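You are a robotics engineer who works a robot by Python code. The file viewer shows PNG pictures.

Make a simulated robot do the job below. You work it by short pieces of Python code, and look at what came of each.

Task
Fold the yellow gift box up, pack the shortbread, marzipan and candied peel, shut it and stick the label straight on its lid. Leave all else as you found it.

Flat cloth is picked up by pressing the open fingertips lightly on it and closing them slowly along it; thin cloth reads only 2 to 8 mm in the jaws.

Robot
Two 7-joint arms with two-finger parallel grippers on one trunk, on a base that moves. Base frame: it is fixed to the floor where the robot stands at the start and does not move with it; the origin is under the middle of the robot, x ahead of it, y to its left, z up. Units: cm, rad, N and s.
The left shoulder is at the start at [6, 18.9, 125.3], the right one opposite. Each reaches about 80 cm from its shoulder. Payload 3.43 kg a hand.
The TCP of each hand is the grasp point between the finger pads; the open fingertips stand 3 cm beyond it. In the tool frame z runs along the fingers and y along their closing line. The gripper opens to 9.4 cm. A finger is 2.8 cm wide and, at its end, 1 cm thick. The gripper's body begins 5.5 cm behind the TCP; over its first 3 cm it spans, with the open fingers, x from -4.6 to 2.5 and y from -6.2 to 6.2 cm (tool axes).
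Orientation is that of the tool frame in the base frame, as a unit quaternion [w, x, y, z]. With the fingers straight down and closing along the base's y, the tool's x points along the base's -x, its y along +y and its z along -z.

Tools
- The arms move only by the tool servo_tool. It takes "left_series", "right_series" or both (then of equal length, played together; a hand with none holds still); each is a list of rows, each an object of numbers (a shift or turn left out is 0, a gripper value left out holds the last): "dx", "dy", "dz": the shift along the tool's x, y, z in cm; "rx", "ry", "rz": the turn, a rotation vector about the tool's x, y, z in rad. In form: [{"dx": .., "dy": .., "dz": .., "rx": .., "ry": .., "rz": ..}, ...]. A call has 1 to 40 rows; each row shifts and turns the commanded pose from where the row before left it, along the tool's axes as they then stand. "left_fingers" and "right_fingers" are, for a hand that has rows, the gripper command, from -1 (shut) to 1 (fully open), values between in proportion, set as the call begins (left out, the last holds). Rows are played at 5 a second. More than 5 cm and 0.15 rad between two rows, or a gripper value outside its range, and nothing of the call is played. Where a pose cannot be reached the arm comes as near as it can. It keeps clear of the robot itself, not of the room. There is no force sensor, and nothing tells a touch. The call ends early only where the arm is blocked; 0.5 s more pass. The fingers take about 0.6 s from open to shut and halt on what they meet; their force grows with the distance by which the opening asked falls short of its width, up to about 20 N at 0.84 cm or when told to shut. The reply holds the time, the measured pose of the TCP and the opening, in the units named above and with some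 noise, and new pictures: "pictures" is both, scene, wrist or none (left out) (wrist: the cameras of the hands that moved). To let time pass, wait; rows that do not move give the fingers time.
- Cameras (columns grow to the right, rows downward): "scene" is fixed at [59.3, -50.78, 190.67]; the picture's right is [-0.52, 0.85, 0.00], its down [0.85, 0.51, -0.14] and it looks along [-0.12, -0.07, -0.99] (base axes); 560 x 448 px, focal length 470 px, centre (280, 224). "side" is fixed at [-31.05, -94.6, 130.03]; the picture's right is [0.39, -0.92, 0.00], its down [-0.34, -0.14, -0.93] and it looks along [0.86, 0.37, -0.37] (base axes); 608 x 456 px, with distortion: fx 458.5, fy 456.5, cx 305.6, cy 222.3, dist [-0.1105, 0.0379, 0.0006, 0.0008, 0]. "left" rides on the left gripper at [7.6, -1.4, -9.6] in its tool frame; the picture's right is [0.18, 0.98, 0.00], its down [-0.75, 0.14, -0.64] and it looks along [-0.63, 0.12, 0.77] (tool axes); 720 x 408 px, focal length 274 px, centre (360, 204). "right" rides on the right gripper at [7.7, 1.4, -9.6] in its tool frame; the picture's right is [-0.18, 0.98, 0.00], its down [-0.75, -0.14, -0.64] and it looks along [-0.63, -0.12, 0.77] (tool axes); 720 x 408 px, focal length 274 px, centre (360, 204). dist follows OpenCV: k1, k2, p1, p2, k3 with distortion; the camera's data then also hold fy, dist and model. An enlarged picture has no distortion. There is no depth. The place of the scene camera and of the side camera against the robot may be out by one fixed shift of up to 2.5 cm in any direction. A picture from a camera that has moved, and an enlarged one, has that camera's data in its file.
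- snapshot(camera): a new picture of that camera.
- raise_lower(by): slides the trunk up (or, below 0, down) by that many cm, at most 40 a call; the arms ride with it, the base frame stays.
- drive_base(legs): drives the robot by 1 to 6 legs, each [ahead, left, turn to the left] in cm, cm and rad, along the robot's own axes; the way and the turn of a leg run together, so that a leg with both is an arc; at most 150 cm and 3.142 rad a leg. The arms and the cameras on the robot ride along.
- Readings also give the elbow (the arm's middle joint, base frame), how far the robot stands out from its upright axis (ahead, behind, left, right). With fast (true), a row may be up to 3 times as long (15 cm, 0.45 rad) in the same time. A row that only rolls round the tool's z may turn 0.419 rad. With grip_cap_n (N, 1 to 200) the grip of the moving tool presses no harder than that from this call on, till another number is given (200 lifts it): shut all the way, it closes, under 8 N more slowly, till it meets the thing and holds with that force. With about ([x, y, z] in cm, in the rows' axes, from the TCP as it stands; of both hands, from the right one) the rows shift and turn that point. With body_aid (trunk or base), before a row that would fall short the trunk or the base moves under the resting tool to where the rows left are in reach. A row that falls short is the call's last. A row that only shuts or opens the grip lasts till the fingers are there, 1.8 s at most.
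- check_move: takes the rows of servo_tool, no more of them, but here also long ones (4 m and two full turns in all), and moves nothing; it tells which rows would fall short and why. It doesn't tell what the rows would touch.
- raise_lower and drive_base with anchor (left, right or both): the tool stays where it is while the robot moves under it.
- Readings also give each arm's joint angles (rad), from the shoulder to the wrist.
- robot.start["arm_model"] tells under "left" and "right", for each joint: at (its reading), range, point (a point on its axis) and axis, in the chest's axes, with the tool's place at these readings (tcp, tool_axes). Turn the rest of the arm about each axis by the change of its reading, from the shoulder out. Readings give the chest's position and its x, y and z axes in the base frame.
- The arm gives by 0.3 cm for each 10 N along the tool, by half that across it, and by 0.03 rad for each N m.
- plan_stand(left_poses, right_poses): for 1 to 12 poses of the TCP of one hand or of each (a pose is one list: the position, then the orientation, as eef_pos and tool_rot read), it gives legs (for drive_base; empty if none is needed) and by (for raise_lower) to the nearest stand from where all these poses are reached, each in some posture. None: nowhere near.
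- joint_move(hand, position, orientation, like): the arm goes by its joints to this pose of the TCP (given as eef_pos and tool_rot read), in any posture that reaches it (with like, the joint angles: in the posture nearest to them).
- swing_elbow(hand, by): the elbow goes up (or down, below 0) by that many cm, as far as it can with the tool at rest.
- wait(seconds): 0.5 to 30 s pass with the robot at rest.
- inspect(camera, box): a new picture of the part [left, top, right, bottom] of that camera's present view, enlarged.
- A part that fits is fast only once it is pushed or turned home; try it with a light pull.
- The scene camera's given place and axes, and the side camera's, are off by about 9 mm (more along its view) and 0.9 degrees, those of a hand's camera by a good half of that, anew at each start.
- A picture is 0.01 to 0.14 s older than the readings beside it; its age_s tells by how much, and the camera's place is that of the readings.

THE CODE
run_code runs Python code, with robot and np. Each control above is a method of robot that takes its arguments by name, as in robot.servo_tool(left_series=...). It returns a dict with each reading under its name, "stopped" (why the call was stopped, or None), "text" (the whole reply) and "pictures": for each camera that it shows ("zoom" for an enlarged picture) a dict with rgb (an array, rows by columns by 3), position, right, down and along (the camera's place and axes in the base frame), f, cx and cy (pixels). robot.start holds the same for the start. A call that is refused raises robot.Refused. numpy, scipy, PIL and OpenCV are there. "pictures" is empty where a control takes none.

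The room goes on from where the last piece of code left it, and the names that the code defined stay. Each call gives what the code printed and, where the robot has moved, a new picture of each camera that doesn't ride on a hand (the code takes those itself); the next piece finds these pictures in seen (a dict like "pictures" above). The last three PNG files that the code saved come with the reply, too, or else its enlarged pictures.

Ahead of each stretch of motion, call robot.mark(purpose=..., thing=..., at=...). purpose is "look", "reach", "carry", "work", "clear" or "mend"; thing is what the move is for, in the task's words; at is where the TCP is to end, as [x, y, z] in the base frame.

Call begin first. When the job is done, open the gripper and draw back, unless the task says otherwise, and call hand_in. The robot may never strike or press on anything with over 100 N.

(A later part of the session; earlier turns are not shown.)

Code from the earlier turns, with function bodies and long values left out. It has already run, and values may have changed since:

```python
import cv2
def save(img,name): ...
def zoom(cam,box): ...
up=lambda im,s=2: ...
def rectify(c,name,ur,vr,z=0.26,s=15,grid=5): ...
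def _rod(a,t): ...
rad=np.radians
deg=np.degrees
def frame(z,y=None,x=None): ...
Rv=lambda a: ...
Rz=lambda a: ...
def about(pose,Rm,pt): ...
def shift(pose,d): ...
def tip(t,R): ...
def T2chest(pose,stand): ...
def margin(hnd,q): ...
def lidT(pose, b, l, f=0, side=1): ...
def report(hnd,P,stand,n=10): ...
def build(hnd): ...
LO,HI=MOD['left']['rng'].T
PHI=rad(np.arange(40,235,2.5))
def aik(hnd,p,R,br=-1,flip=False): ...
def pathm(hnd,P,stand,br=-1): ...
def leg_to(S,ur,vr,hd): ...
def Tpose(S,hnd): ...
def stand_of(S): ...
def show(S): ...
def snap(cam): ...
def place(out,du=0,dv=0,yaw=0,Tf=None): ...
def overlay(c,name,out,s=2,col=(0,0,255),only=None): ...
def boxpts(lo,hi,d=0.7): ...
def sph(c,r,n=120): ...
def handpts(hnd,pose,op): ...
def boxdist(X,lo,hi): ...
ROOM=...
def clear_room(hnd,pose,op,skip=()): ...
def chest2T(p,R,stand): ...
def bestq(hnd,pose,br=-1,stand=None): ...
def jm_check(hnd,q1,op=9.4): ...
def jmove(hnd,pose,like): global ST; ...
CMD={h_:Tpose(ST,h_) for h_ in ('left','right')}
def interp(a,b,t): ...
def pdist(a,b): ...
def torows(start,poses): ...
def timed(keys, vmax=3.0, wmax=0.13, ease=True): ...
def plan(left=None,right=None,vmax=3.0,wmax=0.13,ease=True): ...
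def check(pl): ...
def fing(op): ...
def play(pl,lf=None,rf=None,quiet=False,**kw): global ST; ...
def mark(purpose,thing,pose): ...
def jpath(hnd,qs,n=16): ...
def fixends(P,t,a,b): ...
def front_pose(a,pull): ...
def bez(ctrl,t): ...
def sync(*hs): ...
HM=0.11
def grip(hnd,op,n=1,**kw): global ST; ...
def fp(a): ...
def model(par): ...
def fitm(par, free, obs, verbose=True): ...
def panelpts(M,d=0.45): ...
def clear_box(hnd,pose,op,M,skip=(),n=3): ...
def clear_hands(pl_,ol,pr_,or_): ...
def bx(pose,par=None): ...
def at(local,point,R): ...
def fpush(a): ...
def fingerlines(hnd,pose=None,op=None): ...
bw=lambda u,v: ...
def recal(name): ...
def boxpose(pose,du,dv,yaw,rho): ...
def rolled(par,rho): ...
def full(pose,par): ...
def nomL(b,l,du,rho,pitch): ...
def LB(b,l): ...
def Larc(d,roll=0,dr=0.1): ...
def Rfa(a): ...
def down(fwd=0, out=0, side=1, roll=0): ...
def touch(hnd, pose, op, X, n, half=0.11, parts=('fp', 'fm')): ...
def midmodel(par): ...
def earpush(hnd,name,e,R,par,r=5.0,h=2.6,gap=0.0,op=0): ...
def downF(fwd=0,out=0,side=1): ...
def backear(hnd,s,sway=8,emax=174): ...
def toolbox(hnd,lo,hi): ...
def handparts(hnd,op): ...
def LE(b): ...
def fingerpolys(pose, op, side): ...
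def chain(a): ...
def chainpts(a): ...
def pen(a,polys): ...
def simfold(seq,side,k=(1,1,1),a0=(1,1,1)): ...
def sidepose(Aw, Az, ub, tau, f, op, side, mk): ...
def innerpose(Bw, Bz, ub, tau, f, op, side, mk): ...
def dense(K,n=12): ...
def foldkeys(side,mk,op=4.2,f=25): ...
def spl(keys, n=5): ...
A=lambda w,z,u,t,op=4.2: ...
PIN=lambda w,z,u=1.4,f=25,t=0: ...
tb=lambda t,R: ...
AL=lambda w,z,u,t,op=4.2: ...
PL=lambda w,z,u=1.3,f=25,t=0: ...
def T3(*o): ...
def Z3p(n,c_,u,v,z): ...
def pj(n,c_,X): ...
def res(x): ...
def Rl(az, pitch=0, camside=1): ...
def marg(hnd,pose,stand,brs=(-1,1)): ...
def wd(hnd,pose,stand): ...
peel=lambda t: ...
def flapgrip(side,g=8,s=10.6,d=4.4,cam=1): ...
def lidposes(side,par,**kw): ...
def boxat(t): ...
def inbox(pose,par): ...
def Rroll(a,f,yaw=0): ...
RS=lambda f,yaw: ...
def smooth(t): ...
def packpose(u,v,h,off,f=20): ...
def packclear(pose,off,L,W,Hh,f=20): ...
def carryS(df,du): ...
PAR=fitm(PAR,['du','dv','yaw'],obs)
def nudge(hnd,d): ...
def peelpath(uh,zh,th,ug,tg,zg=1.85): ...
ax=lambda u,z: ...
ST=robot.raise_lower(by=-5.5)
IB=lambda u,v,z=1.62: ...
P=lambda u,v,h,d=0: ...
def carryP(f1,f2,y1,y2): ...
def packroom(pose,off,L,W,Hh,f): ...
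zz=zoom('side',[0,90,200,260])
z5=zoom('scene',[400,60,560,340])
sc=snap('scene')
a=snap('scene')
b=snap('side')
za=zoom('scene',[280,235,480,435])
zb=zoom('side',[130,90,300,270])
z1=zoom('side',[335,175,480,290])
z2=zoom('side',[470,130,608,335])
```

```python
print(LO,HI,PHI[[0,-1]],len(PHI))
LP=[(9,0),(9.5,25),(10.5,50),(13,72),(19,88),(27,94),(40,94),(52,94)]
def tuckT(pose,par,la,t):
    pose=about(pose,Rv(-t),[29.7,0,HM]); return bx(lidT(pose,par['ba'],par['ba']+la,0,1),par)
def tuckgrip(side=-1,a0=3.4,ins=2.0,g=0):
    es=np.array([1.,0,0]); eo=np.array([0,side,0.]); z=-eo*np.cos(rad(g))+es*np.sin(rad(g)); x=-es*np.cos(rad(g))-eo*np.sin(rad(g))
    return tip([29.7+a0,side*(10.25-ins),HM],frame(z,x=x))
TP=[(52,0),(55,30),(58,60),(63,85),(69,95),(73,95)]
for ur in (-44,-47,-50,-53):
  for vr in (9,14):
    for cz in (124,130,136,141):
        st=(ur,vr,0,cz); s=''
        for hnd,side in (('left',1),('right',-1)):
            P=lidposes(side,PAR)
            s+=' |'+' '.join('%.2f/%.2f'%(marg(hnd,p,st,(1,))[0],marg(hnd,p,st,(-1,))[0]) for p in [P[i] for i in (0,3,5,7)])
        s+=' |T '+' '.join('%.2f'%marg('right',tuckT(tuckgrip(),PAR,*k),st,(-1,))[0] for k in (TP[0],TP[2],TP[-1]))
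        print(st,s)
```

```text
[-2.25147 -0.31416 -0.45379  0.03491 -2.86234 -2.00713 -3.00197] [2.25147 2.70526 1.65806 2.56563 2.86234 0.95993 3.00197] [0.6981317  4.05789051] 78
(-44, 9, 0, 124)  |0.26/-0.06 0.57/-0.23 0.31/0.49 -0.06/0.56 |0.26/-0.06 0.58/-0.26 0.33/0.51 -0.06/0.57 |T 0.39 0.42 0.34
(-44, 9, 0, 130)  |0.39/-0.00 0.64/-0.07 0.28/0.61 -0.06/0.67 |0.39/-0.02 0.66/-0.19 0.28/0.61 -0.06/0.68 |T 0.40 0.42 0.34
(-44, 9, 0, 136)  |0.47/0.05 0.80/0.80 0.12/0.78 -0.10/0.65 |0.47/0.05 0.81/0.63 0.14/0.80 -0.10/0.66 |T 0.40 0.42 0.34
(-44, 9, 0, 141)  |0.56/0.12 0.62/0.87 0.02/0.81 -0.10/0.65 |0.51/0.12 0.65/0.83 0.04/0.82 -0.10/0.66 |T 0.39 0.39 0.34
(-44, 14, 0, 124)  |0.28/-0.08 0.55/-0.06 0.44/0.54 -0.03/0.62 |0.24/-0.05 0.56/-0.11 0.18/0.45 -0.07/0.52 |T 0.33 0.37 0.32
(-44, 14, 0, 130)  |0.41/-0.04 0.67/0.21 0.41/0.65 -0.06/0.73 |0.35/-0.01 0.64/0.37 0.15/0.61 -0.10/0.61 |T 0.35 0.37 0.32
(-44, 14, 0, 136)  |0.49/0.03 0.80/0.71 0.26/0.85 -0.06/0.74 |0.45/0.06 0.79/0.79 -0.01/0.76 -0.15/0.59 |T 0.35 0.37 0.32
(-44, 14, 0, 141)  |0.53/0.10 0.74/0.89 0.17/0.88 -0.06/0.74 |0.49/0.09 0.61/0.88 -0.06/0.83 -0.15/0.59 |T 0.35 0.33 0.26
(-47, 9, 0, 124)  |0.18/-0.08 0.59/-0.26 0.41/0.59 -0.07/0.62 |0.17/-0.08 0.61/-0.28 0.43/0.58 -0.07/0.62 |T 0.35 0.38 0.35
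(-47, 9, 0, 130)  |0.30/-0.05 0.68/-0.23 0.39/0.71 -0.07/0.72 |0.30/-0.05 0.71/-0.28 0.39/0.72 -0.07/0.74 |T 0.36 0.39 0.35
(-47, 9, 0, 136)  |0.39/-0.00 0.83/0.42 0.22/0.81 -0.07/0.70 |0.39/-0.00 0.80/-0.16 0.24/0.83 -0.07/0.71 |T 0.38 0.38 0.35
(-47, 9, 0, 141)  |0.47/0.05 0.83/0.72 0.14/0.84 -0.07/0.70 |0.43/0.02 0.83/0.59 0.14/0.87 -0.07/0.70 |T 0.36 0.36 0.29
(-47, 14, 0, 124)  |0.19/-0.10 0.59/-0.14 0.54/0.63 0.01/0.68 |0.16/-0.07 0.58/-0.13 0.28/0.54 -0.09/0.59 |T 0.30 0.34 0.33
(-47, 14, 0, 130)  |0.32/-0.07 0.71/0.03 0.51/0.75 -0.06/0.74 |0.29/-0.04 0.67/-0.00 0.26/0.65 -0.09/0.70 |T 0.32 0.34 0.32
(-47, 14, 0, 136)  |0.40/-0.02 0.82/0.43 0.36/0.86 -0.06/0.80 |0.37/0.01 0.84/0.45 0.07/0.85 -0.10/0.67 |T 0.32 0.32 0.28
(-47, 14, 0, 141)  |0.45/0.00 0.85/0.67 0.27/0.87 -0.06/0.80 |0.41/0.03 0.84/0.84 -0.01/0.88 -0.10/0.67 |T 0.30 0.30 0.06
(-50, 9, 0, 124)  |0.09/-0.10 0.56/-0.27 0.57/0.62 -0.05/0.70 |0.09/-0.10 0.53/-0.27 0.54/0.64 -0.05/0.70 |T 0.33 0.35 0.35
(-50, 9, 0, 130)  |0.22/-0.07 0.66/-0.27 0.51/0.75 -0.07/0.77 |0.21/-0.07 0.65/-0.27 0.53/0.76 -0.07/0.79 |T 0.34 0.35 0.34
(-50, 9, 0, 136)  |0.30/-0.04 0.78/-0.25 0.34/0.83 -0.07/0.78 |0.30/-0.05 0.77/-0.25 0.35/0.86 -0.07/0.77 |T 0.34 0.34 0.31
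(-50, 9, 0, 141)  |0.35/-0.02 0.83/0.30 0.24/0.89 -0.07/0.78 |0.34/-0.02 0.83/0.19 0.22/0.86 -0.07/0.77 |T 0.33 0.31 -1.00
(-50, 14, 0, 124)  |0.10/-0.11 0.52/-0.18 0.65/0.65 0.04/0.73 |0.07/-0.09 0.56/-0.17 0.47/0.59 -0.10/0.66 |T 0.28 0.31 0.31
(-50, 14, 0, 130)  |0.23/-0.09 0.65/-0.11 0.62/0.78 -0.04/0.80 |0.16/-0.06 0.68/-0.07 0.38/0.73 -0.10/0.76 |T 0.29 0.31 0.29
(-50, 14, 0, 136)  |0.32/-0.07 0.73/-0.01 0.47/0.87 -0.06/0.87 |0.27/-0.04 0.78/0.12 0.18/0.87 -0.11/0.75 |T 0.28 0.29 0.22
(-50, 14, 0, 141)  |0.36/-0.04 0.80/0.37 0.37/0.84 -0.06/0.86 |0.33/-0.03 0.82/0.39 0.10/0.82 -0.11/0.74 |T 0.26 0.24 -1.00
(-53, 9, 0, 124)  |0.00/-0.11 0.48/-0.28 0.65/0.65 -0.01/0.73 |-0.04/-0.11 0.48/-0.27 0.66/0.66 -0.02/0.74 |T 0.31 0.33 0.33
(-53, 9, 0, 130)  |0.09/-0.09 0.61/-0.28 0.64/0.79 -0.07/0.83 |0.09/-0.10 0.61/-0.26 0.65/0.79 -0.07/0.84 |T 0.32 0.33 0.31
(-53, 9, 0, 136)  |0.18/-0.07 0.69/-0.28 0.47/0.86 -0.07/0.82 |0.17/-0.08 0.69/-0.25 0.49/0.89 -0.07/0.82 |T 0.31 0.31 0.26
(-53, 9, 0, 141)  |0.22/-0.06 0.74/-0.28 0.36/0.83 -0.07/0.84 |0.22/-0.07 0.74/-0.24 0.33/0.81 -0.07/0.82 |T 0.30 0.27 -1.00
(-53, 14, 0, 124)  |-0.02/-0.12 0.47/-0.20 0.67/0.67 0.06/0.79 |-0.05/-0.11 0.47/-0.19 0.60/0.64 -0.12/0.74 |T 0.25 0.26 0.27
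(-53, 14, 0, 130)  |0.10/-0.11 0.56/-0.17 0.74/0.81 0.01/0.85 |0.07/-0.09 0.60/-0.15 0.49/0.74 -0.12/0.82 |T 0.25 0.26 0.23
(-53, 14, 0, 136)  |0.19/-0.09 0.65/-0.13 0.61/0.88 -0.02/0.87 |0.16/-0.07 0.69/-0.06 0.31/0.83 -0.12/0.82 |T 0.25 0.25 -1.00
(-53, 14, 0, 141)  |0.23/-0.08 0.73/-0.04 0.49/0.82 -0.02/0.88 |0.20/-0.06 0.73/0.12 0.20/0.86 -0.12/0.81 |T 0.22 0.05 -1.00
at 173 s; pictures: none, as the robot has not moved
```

```python
S0=stand_of(ST)
def virt(pose,st): return chest2T(*T2chest(pose,st),stand_of(ST))
def flappath(side,par,n=3):
    K=np.array(LP,float); t=np.arange(len(K)); tt=np.linspace(0,len(K)-1,n*(len(K)-1)+1)
    from scipy.interpolate import PchipInterpolator
    X=PchipInterpolator(t,K)(tt)
    return [bx(lidT(flapgrip(side),par['ba'],par['ba']+l,f,side),par) for l,f in X],X
def vcheck(hnd,poses,st,pre=()):
    P=list(pre)+[virt(p,st) for p in poses]
    r=robot.check_move(**{hnd+'_series':torows(CMD[hnd],P)}); return r
for st in [(-47.5,9.15,0,130),(-47.5,12,0,130),(-47.5,9.15,0,135),(-45,9.15,0,133),(-50,9.15,0,133)]:
    for hnd,side in (('left',1),('right',-1)):
        P,X=flappath(side,PAR,3)
        pv=virt(P[0],st); q1,m=bestq(hnd,pv,1)
        J,t=jpath(hnd,[ST[hnd+'_joint angles'],q1],16); J=fixends(J,t,CMD[hnd],pv)
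        r=vcheck(hnd,P[1:],st,J)
        print(st,hnd,q1.round(2),round(m,2),r['text'][:330].replace('\n',' '))
```

```text
(-47.5, 9.15, 0, 130) left [-0.01  0.8   0.21  1.39  0.23  0.66 -1.73] 0.3 left hand would fall short: row 35, 36, 37 (row 35: joint 3, 7 at its end (1 is at the shoulder); short by 0.4 cm and 0.017 rad; another posture of the arm reaches the last pose; with body_aid the robot looks for a place from which the rows are in reach)
(-47.5, 9.15, 0, 130) right [-0.01  0.72  0.4   1.24  0.22  0.7  -1.74] 0.26 right hand would fall short: row 32, 36, 37 (row 32: joint 3 at its end (1 is at the shoulder); short by 0.5 cm and 0.035 rad; another posture of the arm reaches the last pose; with body_aid the robot looks for a place from which the rows are in reach)
(-47.5, 12, 0, 130) left [-0.07  0.82  0.18  1.41  0.22  0.65 -1.66] 0.29 left hand would fall short: row 36, 37 (row 36: joint 3, 7 at its end (1 is at the shoulder); short by 0.6 cm and 0.035 rad; another posture of the arm reaches the last pose; with body_aid the robot looks for a place from which the rows are in reach)
(-47.5, 12, 0, 130) right [ 0.05  0.73  0.39  1.24  0.22  0.71 -1.8 ] 0.25 right hand would fall short: row 32, 35, 36, 37 (row 32: joint 3 at its end (1 is at the shoulder); short by 0.8 cm and 0.052 rad; another posture of the arm reaches the last pose; with body_aid the robot looks for a place from which the rows are in reach)
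(-47.5, 9.15, 0, 135) left [-0.01  0.89  0.25  1.34  0.26  0.57 -1.77] 0.36 every row is in reach
(-47.5, 9.15, 0, 135) right [-0.01  0.83  0.42  1.2   0.24  0.62 -1.77] 0.34 every row is in reach
(-45, 9.15, 0, 133) left [-0.01  0.77  0.28  1.48  0.28  0.53 -1.79] 0.39 every row is in reach
(-45, 9.15, 0, 133) right [-0.01  0.7   0.45  1.33  0.26  0.57 -1.79] 0.39 every row is in reach
(-50, 9.15, 0, 133) left [-0.01  0.89  0.29  1.17  0.21  0.7  -1.71] 0.26 left hand would fall short: row 36, 37 (row 36: joint 3, 7 at its end (1 is at the shoulder); short by 1.2 cm and 0.07 rad; another posture of the arm reaches the last pose; with body_aid the robot looks for a place from which the rows are in reach)
(-50, 9.15, 0, 133) right [-0.01  0.95  0.19  1.22  0.22  0.7  -1.74] 0.26 right hand would fall short: row 32, 36, 37 (row 32: joint 3 at its end (1 is at the shoulder); short by 0.6 cm and 0.035 rad; another posture of the arm reaches the last pose; with body_aid the robot looks for a place from which the rows are in reach)
at 173 s; pictures: scene, side
```

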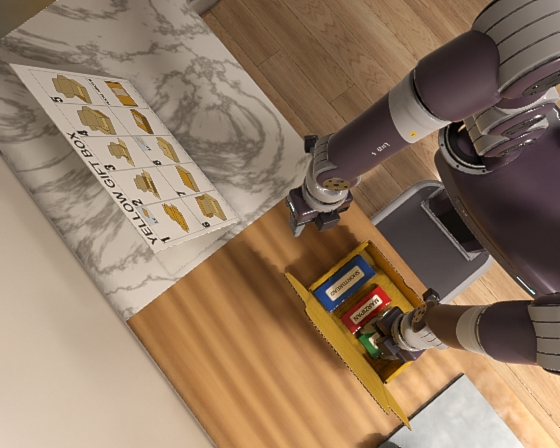

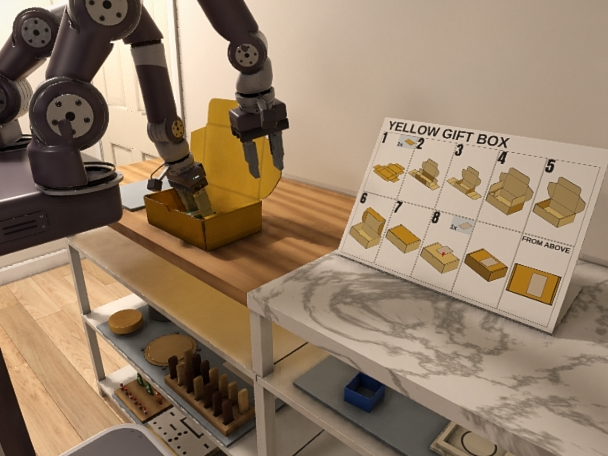

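```python
z=zoom('scene',[315,232,390,307])
save(up(z['rgb'],2),'g.png'); print(z['rgb'].shape,z['f'])
r=snap('right'); save(up(r['rgb'],2),'r.png')
l=snap('left'); save(up(l['rgb'],2),'l.png')
```

```text
(448, 560, 3) 2809.8
at 173 s; pictures: g.png, r.png, l.png
```

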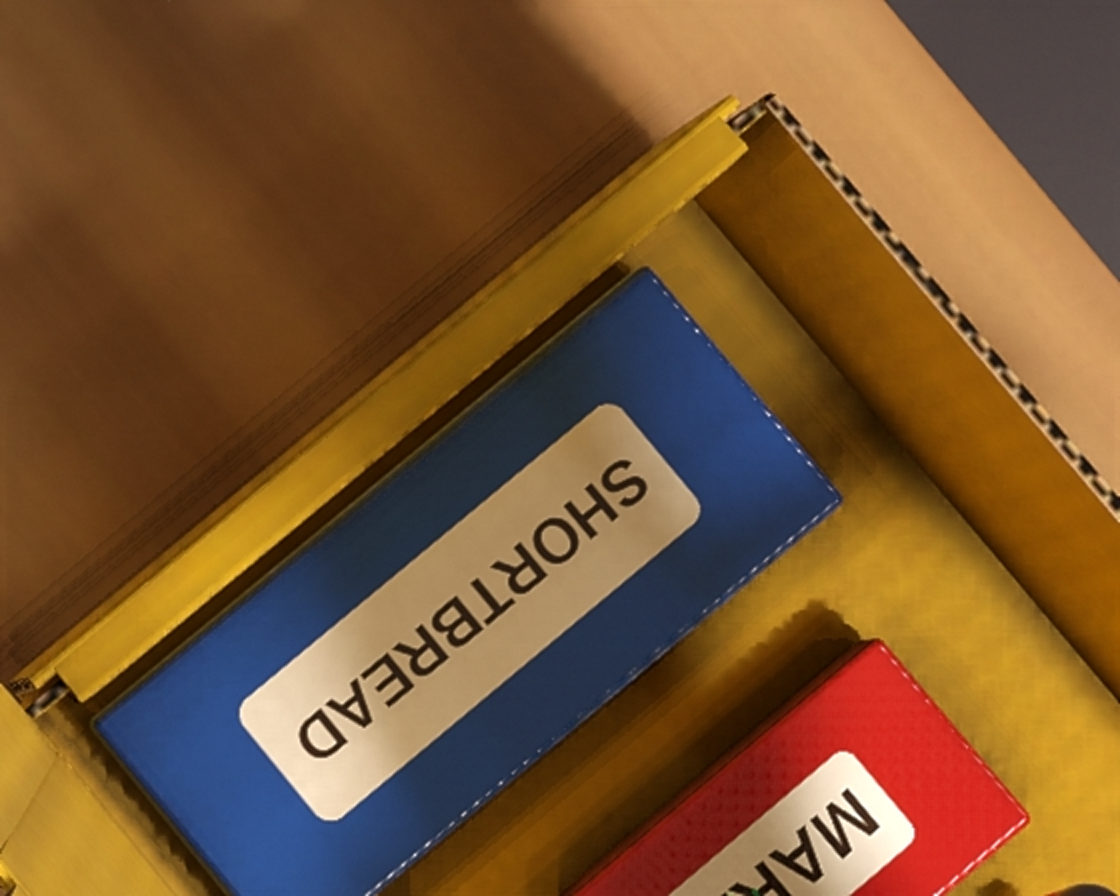

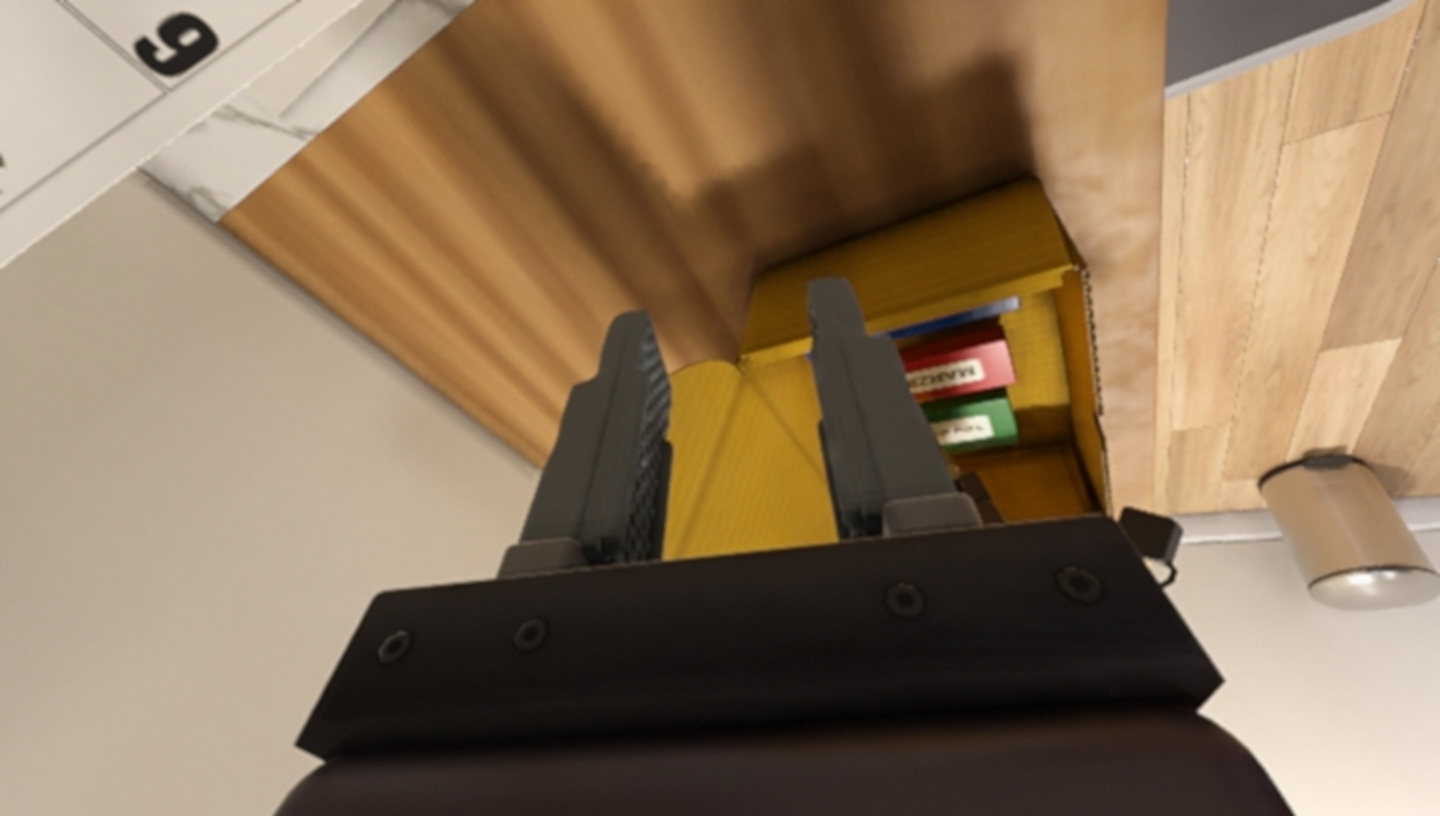

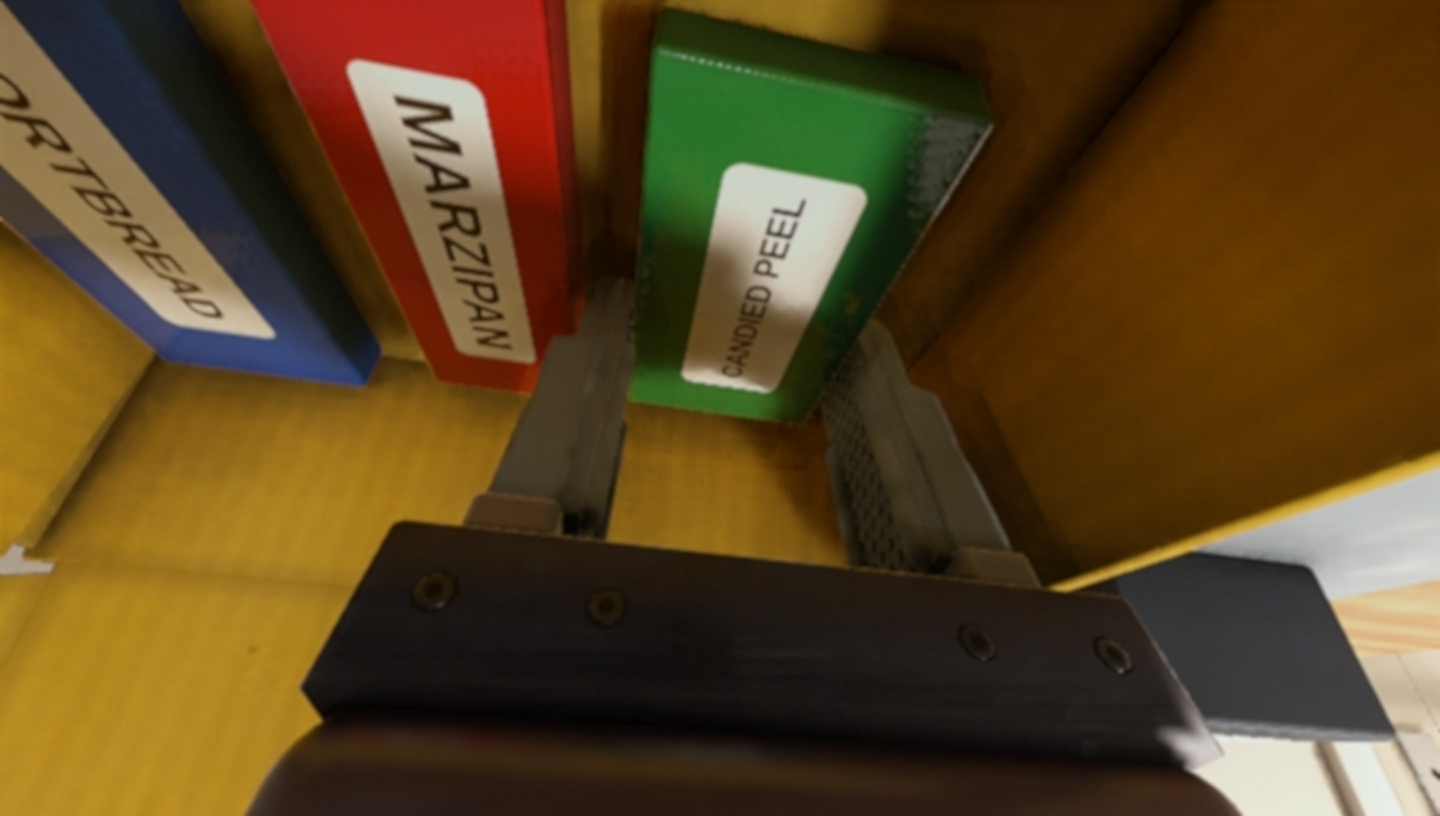

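```python
def lidax(par,la):
    Rm=Rz(par['yaw']); e=rad(par['ba']+la)
    return Rm@np.array([np.cos(e),0,np.sin(e)]),Rm@np.array([-np.sin(e),0,np.cos(e)]),Rm@np.array([0,1.,0])   # s, d (inner side), v
def flap2tuck(par,la,side=-1):
    es,ed,ev=lidax(par,la); a=bx(lidT(flapgrip(side),par['ba'],par['ba']+la,94,side),par)
    b=shift(a,2.6*es+0.7*ed); g=tuckT(tuckgrip(side),par,la,0); g0=shift(g,side*3.6*ev)
    c=interp(b,g0,0.4); c=tip(b[0]+3*b[1][:,2]+side*3.2*ev+1.8*es-0.8*ed,c[1])
    d=interp(b,g0,0.85); d=tip(g0[0]+3*g0[1][:,2]+side*1.0*ev+0.9*ed-0.4*es,d[1])
    return spl([a,b,c,d,g0,g],2)
for st in [(ur,vr,0,cz) for ur in (-45,-46.5,-48) for vr in (8,10.5) for cz in (133,135,137)]:
    s=''
    for hnd,side in (('left',1),('right',-1)):
        P,X=flappath(side,PAR,2)
        pv=virt(P[0],st); q1,m=bestq(hnd,pv,1)
        J,t=jpath(hnd,[ST[hnd+'_joint angles'],q1],10); J=fixends(J,t,CMD[hnd],pv)
        more=flap2tuck(PAR,52)+[tuckT(tuckgrip(),PAR,*k) for k in TP[1:]] if hnd=='right' else []
        r=vcheck(hnd,P[1:]+more,st,J)
        s+=' | %s %.2f '%(hnd,m)+r['text'][:150].replace('\n',' ').replace('hand would fall short','')
    print(st,s)
```

```text
(-45, 8, 0, 133)  | left 0.39 every row is in reach | right 0.39 every row is in reach
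(-45, 8, 0, 135)  | left 0.43 every row is in reach | right 0.43 every row is in reach
(-45, 8, 0, 137)  | left 0.47 every row is in reach | right 0.47 every row is in reach
(-45, 10.5, 0, 133)  | left 0.39 every row is in reach | right 0.38 every row is in reach
(-45, 10.5, 0, 135)  | left 0.44 every row is in reach | right 0.42 every row is in reach
(-45, 10.5, 0, 137)  | left 0.48 every row is in reach | right 0.47 right : row 20 (row 20: joint 3 at its end (1 is at the shoulder); short by 0.9 cm and 0.07 rad; another posture of the arm reach
(-46.5, 8, 0, 133)  | left 0.36 every row is in reach | right 0.35 right : row 21, 23, 24, 25, 26, 27, 28, 29, 30, 31, 32, 33, 34, 35, 36, 37, 38, 39 (row 21: joint 3 at its end (1 is at the shoul
(-46.5, 8, 0, 135)  | left 0.39 every row is in reach | right 0.39 every row is in reach
(-46.5, 8, 0, 137)  | left 0.43 every row is in reach | right 0.42 every row is in reach
(-46.5, 10.5, 0, 133)  | left 0.35 left : row 23, 24 (row 23: joint 3, 7 at its end (1 is at the shoulder); short by 1.4 cm and 0.105 rad; another posture of the ar | right 0.34 every row is in reach
(-46.5, 10.5, 0, 135)  | left 0.39 every row is in reach | right 0.38 every row is in reach
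(-46.5, 10.5, 0, 137)  | left 0.44 every row is in reach | right 0.42 every row is in reach
(-48, 8, 0, 133)  | left 0.30 left : row 21, 23, 24 (row 21: joint 3 at its end (1 is at the shoulder); short by 1.3 cm and 0.087 rad; another posture of the a | right 0.31 right : row 21, 23, 24, 25, 26, 27, 28, 29, 30, 31, 32, 33, 34, 35, 36, 37, 38, 39 (row 21: joint 3 at its end (1 is at the shoul
(-48, 8, 0, 135)  | left 0.34 every row is in reach | right 0.35 right : row 21, 23, 24, 25, 26, 27, 28, 29, 30, 31, 32, 33, 34, 35, 36, 37, 38, 39 (row 21: joint 3 at its end (1 is at the shoul
(-48, 8, 0, 137)  | left 0.39 every row is in reach | right 0.35 every row is in reach
(-48, 10.5, 0, 133)  | left 0.31 left : row 23, 24 (row 23: joint 3, 7 at its end (1 is at the shoulder); short by 0.9 cm and 0.052 rad; another posture of the ar | right 0.30 every row is in reach
(-48, 10.5, 0, 135)  | left 0.35 left : row 23, 24 (row 23: joint 3, 7 at its end (1 is at the shoulder); short by 1.4 cm and 0.105 rad; another posture of the ar | right 0.34 every row is in reach
(-48, 10.5, 0, 137)  | left 0.39 every row is in reach | right 0.35 every row is in reach
at 173 s; pictures: scene, side
```

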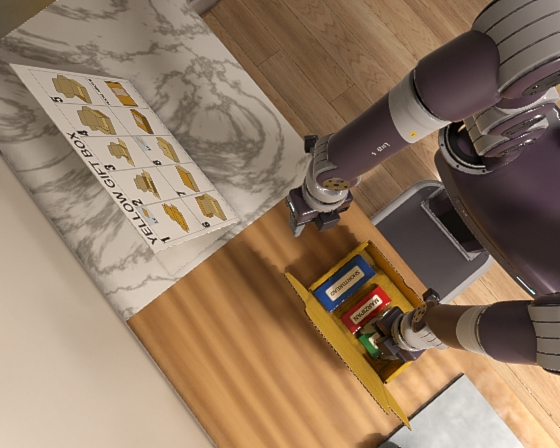

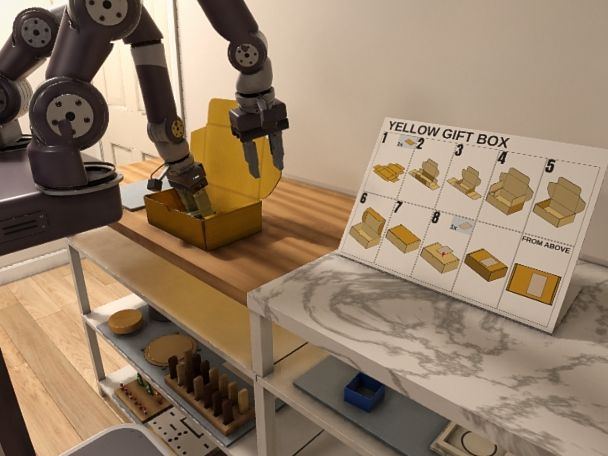

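```python
st=(-45.3,9.2,0,135.5)
def planeinfo(hnd,pose,st):
    p,R=T2chest(pose,st); s=1 if hnd=='left' else -1
    w=p-20.5*R[:,2]-np.array([5.9,18.9*s,0]); a=np.arctan2(w[1],w[0]); z=_rod([0,0,1],-a)@R[:,2]
    Q,m=aik(hnd,p,R,-1); 
    Qp,mp=aik(hnd,p,R,1)
    mm=np.minimum(Q[:,:4]-LO[:4],HI[:4]-Q[:,:4]).min(1); ok=(mm>0)&(np.maximum(m,mp)>-0.99)
    return deg(np.arcsin(z[1])),deg(np.arctan2(z[0],z[2])),deg(PHI[ok].min()),deg(PHI[ok].max()),deg(PHI[np.where(ok,mm,-1).argmax()])
for hnd,side in (('left',1),('right',-1)):
    P,X=flappath(side,PAR,2)
    for p,x in zip(P,X): print(hnd,x.round(0),'psi %.1f toolpitch %.0f  forearm %.0f..%.0f best %.0f'%planeinfo(hnd,p,st))
for h_ in ('left','right'):
    q=np.array(ST[h_+'_joint angles']); print(h_,deg(q[1:4].sum()),planeinfo(h_,Tpose(ST,h_),stand_of(ST)))
```

```text
left [9. 0.] psi -7.9 toolpitch 174  forearm 120..148 best 142
left [ 9. 12.] psi -7.6 toolpitch 172  forearm 123..152 best 148
left [10. 25.] psi -6.8 toolpitch 170  forearm 128..155 best 150
left [10. 38.] psi -5.6 toolpitch 168  forearm 132..158 best 155
left [10. 50.] psi -3.8 toolpitch 166  forearm 135..160 best 158
left [11. 62.] psi -1.7 toolpitch 165  forearm 138..162 best 160
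left [13. 72.] psi 0.6 toolpitch 163  forearm 140..165 best 162
left [16. 81.] psi 3.1 toolpitch 160  forearm 145..170 best 165
left [19. 88.] psi 5.6 toolpitch 157  forearm 148..172 best 168
left [23. 92.] psi 7.9 toolpitch 154  forearm 152..178 best 170
left [27. 94.] psi 10.1 toolpitch 150  forearm 158..185 best 175
left [33. 94.] psi 12.9 toolpitch 144  forearm 165..192 best 182
left [40. 94.] psi 16.4 toolpitch 138  forearm 172..200 best 190
left [46. 94.] psi 19.7 toolpitch 132  forearm 180..208 best 198
left [52. 94.] psi 23.1 toolpitch 127  forearm 185..212 best 202
right [9. 0.] psi 8.0 toolpitch 174  forearm 120..148 best 142
right [ 9. 12.] psi 7.8 toolpitch 173  forearm 123..150 best 148
right [10. 25.] psi 7.1 toolpitch 170  forearm 128..155 best 150
right [10. 38.] psi 5.9 toolpitch 168  forearm 130..158 best 152
right [10. 50.] psi 4.2 toolpitch 167  forearm 135..160 best 158
right [11. 62.] psi 2.1 toolpitch 165  forearm 138..162 best 160
right [13. 72.] psi -0.1 toolpitch 163  forearm 140..165 best 162
right [16. 81.] psi -2.5 toolpitch 160  forearm 142..170 best 165
right [19. 88.] psi -4.9 toolpitch 157  forearm 148..172 best 168
right [23. 92.] psi -7.0 toolpitch 154  forearm 152..178 best 170
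right [27. 94.] psi -9.0 toolpitch 150  forearm 158..182 best 175
right [33. 94.] psi -11.5 toolpitch 144  forearm 165..192 best 182
right [40. 94.] psi -14.6 toolpitch 137  forearm 172..200 best 190
right [46. 94.] psi -17.6 toolpitch 132  forearm 180..208 best 198
right [52. 94.] psi -20.6 toolpitch 126  forearm 185..212 best 202
left 172.51759211389088 (np.float64(10.043819186934941), np.float64(164.14528523592958), np.float64(147.5), np.float64(172.5), np.float64(167.5))
right 149.88575920622333 (np.float64(9.792517173681244), np.float64(168.3373821042387), np.float64(137.5), np.float64(147.5), np.float64(147.5))
at 173 s; pictures: none, as the robot has not moved
```

```python
S0=stand_of(ST); dz=135.5-S0[3]
mark('clear','candied peel',shift(CMD['left'],[0,0,dz]))
ST=robot.servo_tool(left_series=[{'dx':0.0}],left_fingers=fing(6.05),grip_cap_n=200); show(ST)
ST=robot.raise_lower(by=float(dz)); show(ST)
leg=leg_to(ST,-45.3,9.2,0); print(leg)
za=zoom('scene',[280,235,480,435]); save(up(za['rgb'],2),'za.png')
```

```text
t 173.9 stopped None stand [-3.6200e+01  1.3860e+01  5.0000e-02  1.1999e+02]
  left tcp [ 3.84 14.88  3.64] tip [ 4.79 14.89  0.8 ] z [ 0.32   0.005 -0.947] y [-0.013  1.     0.001] open 6.03 q [-0.58  0.73  0.27  2.01  0.91 -0.23 -0.33]
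  right tcp [  2.1  -12.12  20.16] tip [  2.82 -11.82  17.26] z [ 0.241  0.1   -0.965] y [-0.927  0.317 -0.199] open 4.0 q [ 0.33  0.43 -0.3   2.48 -2.64 -0.37  1.1 ]
t 176.3 stopped None stand [-3.6100e+01  1.3970e+01  5.0000e-02  1.3552e+02]
  left tcp [ 3.71 14.94 19.03] tip [ 4.67 14.95 16.19] z [ 0.32   0.005 -0.947] y [-0.013  1.     0.001] open 6.03 q [-0.58  0.72  0.3   2.    0.91 -0.23 -0.32]
  right tcp [  2.   -12.22  35.77] tip [  2.72 -11.92  32.87] z [ 0.241  0.1   -0.965] y [-0.927  0.317 -0.199] open 4.0 q [ 0.33  0.43 -0.3   2.48 -2.64 -0.36  1.09]
[-8.996948560354625, -5.075110410861085, -0.004837332259555682]
at 176 s; pictures: scene, side, za.png
```

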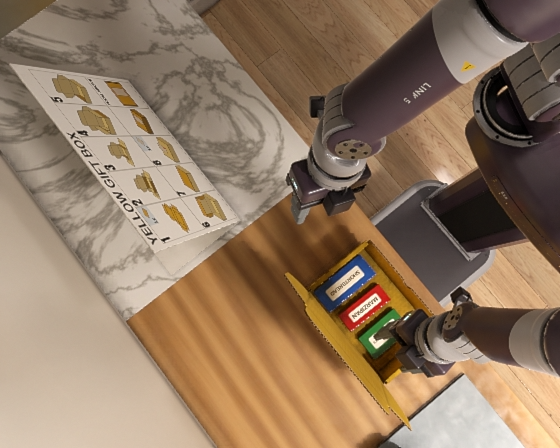

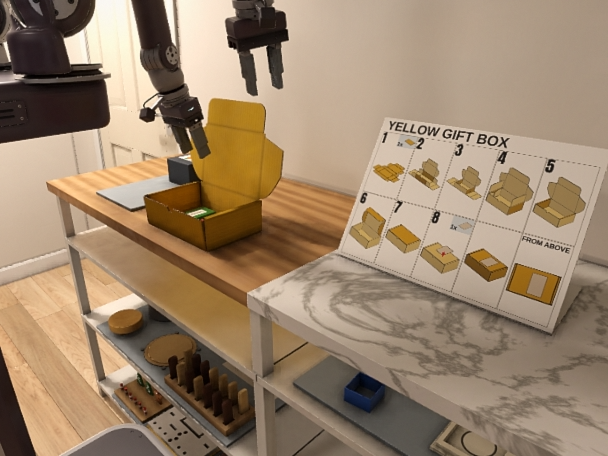

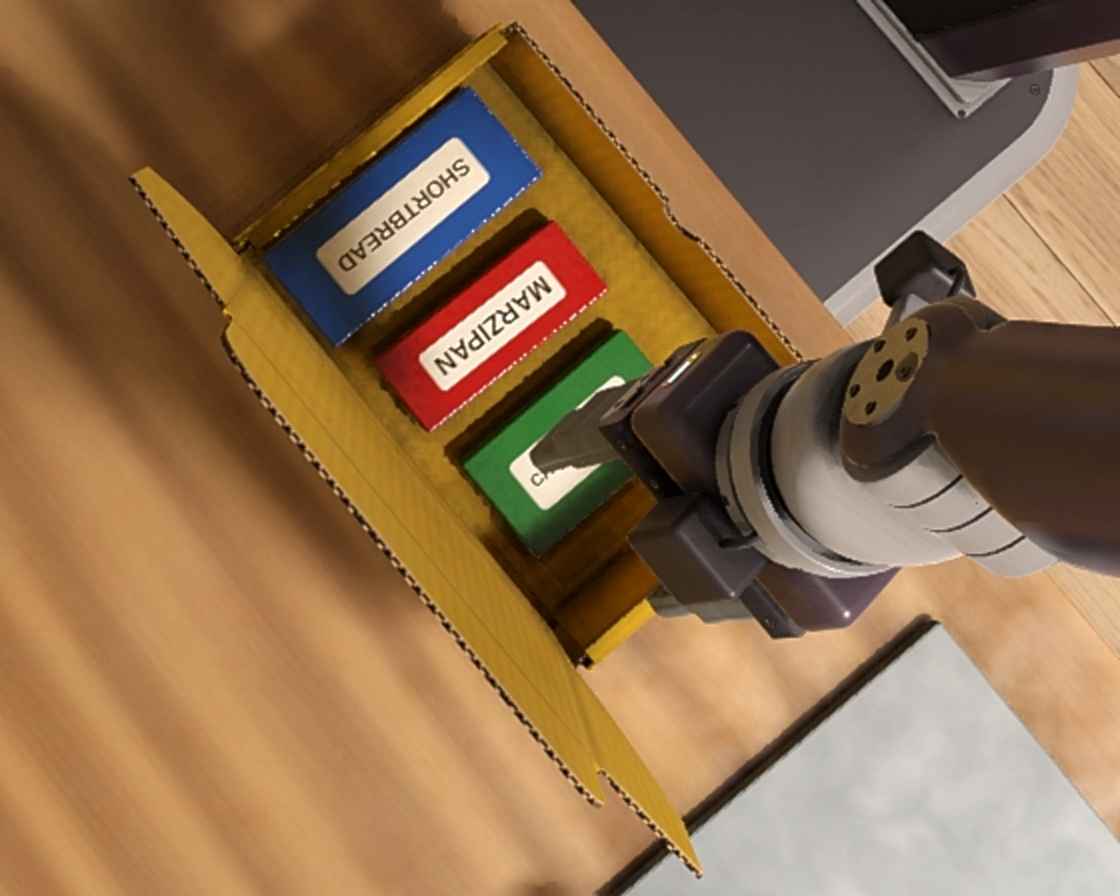

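```python
sync(); S0=stand_of(ST)
mark('reach','dust flaps of the lid',shift(CMD['left'],[-9.2,-4.8,0]))
ST=robot.drive_base(legs=[[-9.2,-4.8,0.0]]); show(ST); sync()
za=zoom('scene',[280,235,480,435]); zb=zoom('side',[130,90,300,270]); l=snap('left'); r=snap('right')
M=model(PAR)
save(overlay(za,'scene',M),'za.png'); save(overlay(zb,'side',M),'zb.png'); save(np.vstack([overlay(l,'left',M),overlay(r,'right',M)]),'lr.png')
```

```text
t 178.1 stopped None stand [-4.5710e+01  9.1300e+00 -1.0000e-01  1.3558e+02]
  left tcp [-5.68 10.03 19.19] tip [-4.72 10.03 16.35] z [ 0.32   0.002 -0.947] y [-0.011  1.    -0.001] open 6.03 q [-0.58  0.72  0.29  2.    0.91 -0.23 -0.33]
  right tcp [ -7.51 -17.17  35.6 ] tip [ -6.78 -16.86  32.71] z [ 0.244  0.102 -0.964] y [-0.925  0.322 -0.2  ] open 4.0 q [ 0.33  0.43 -0.3   2.48 -2.64 -0.36  1.1 ]
at 178 s; pictures: scene, side, za.png, zb.png, lr.png
```

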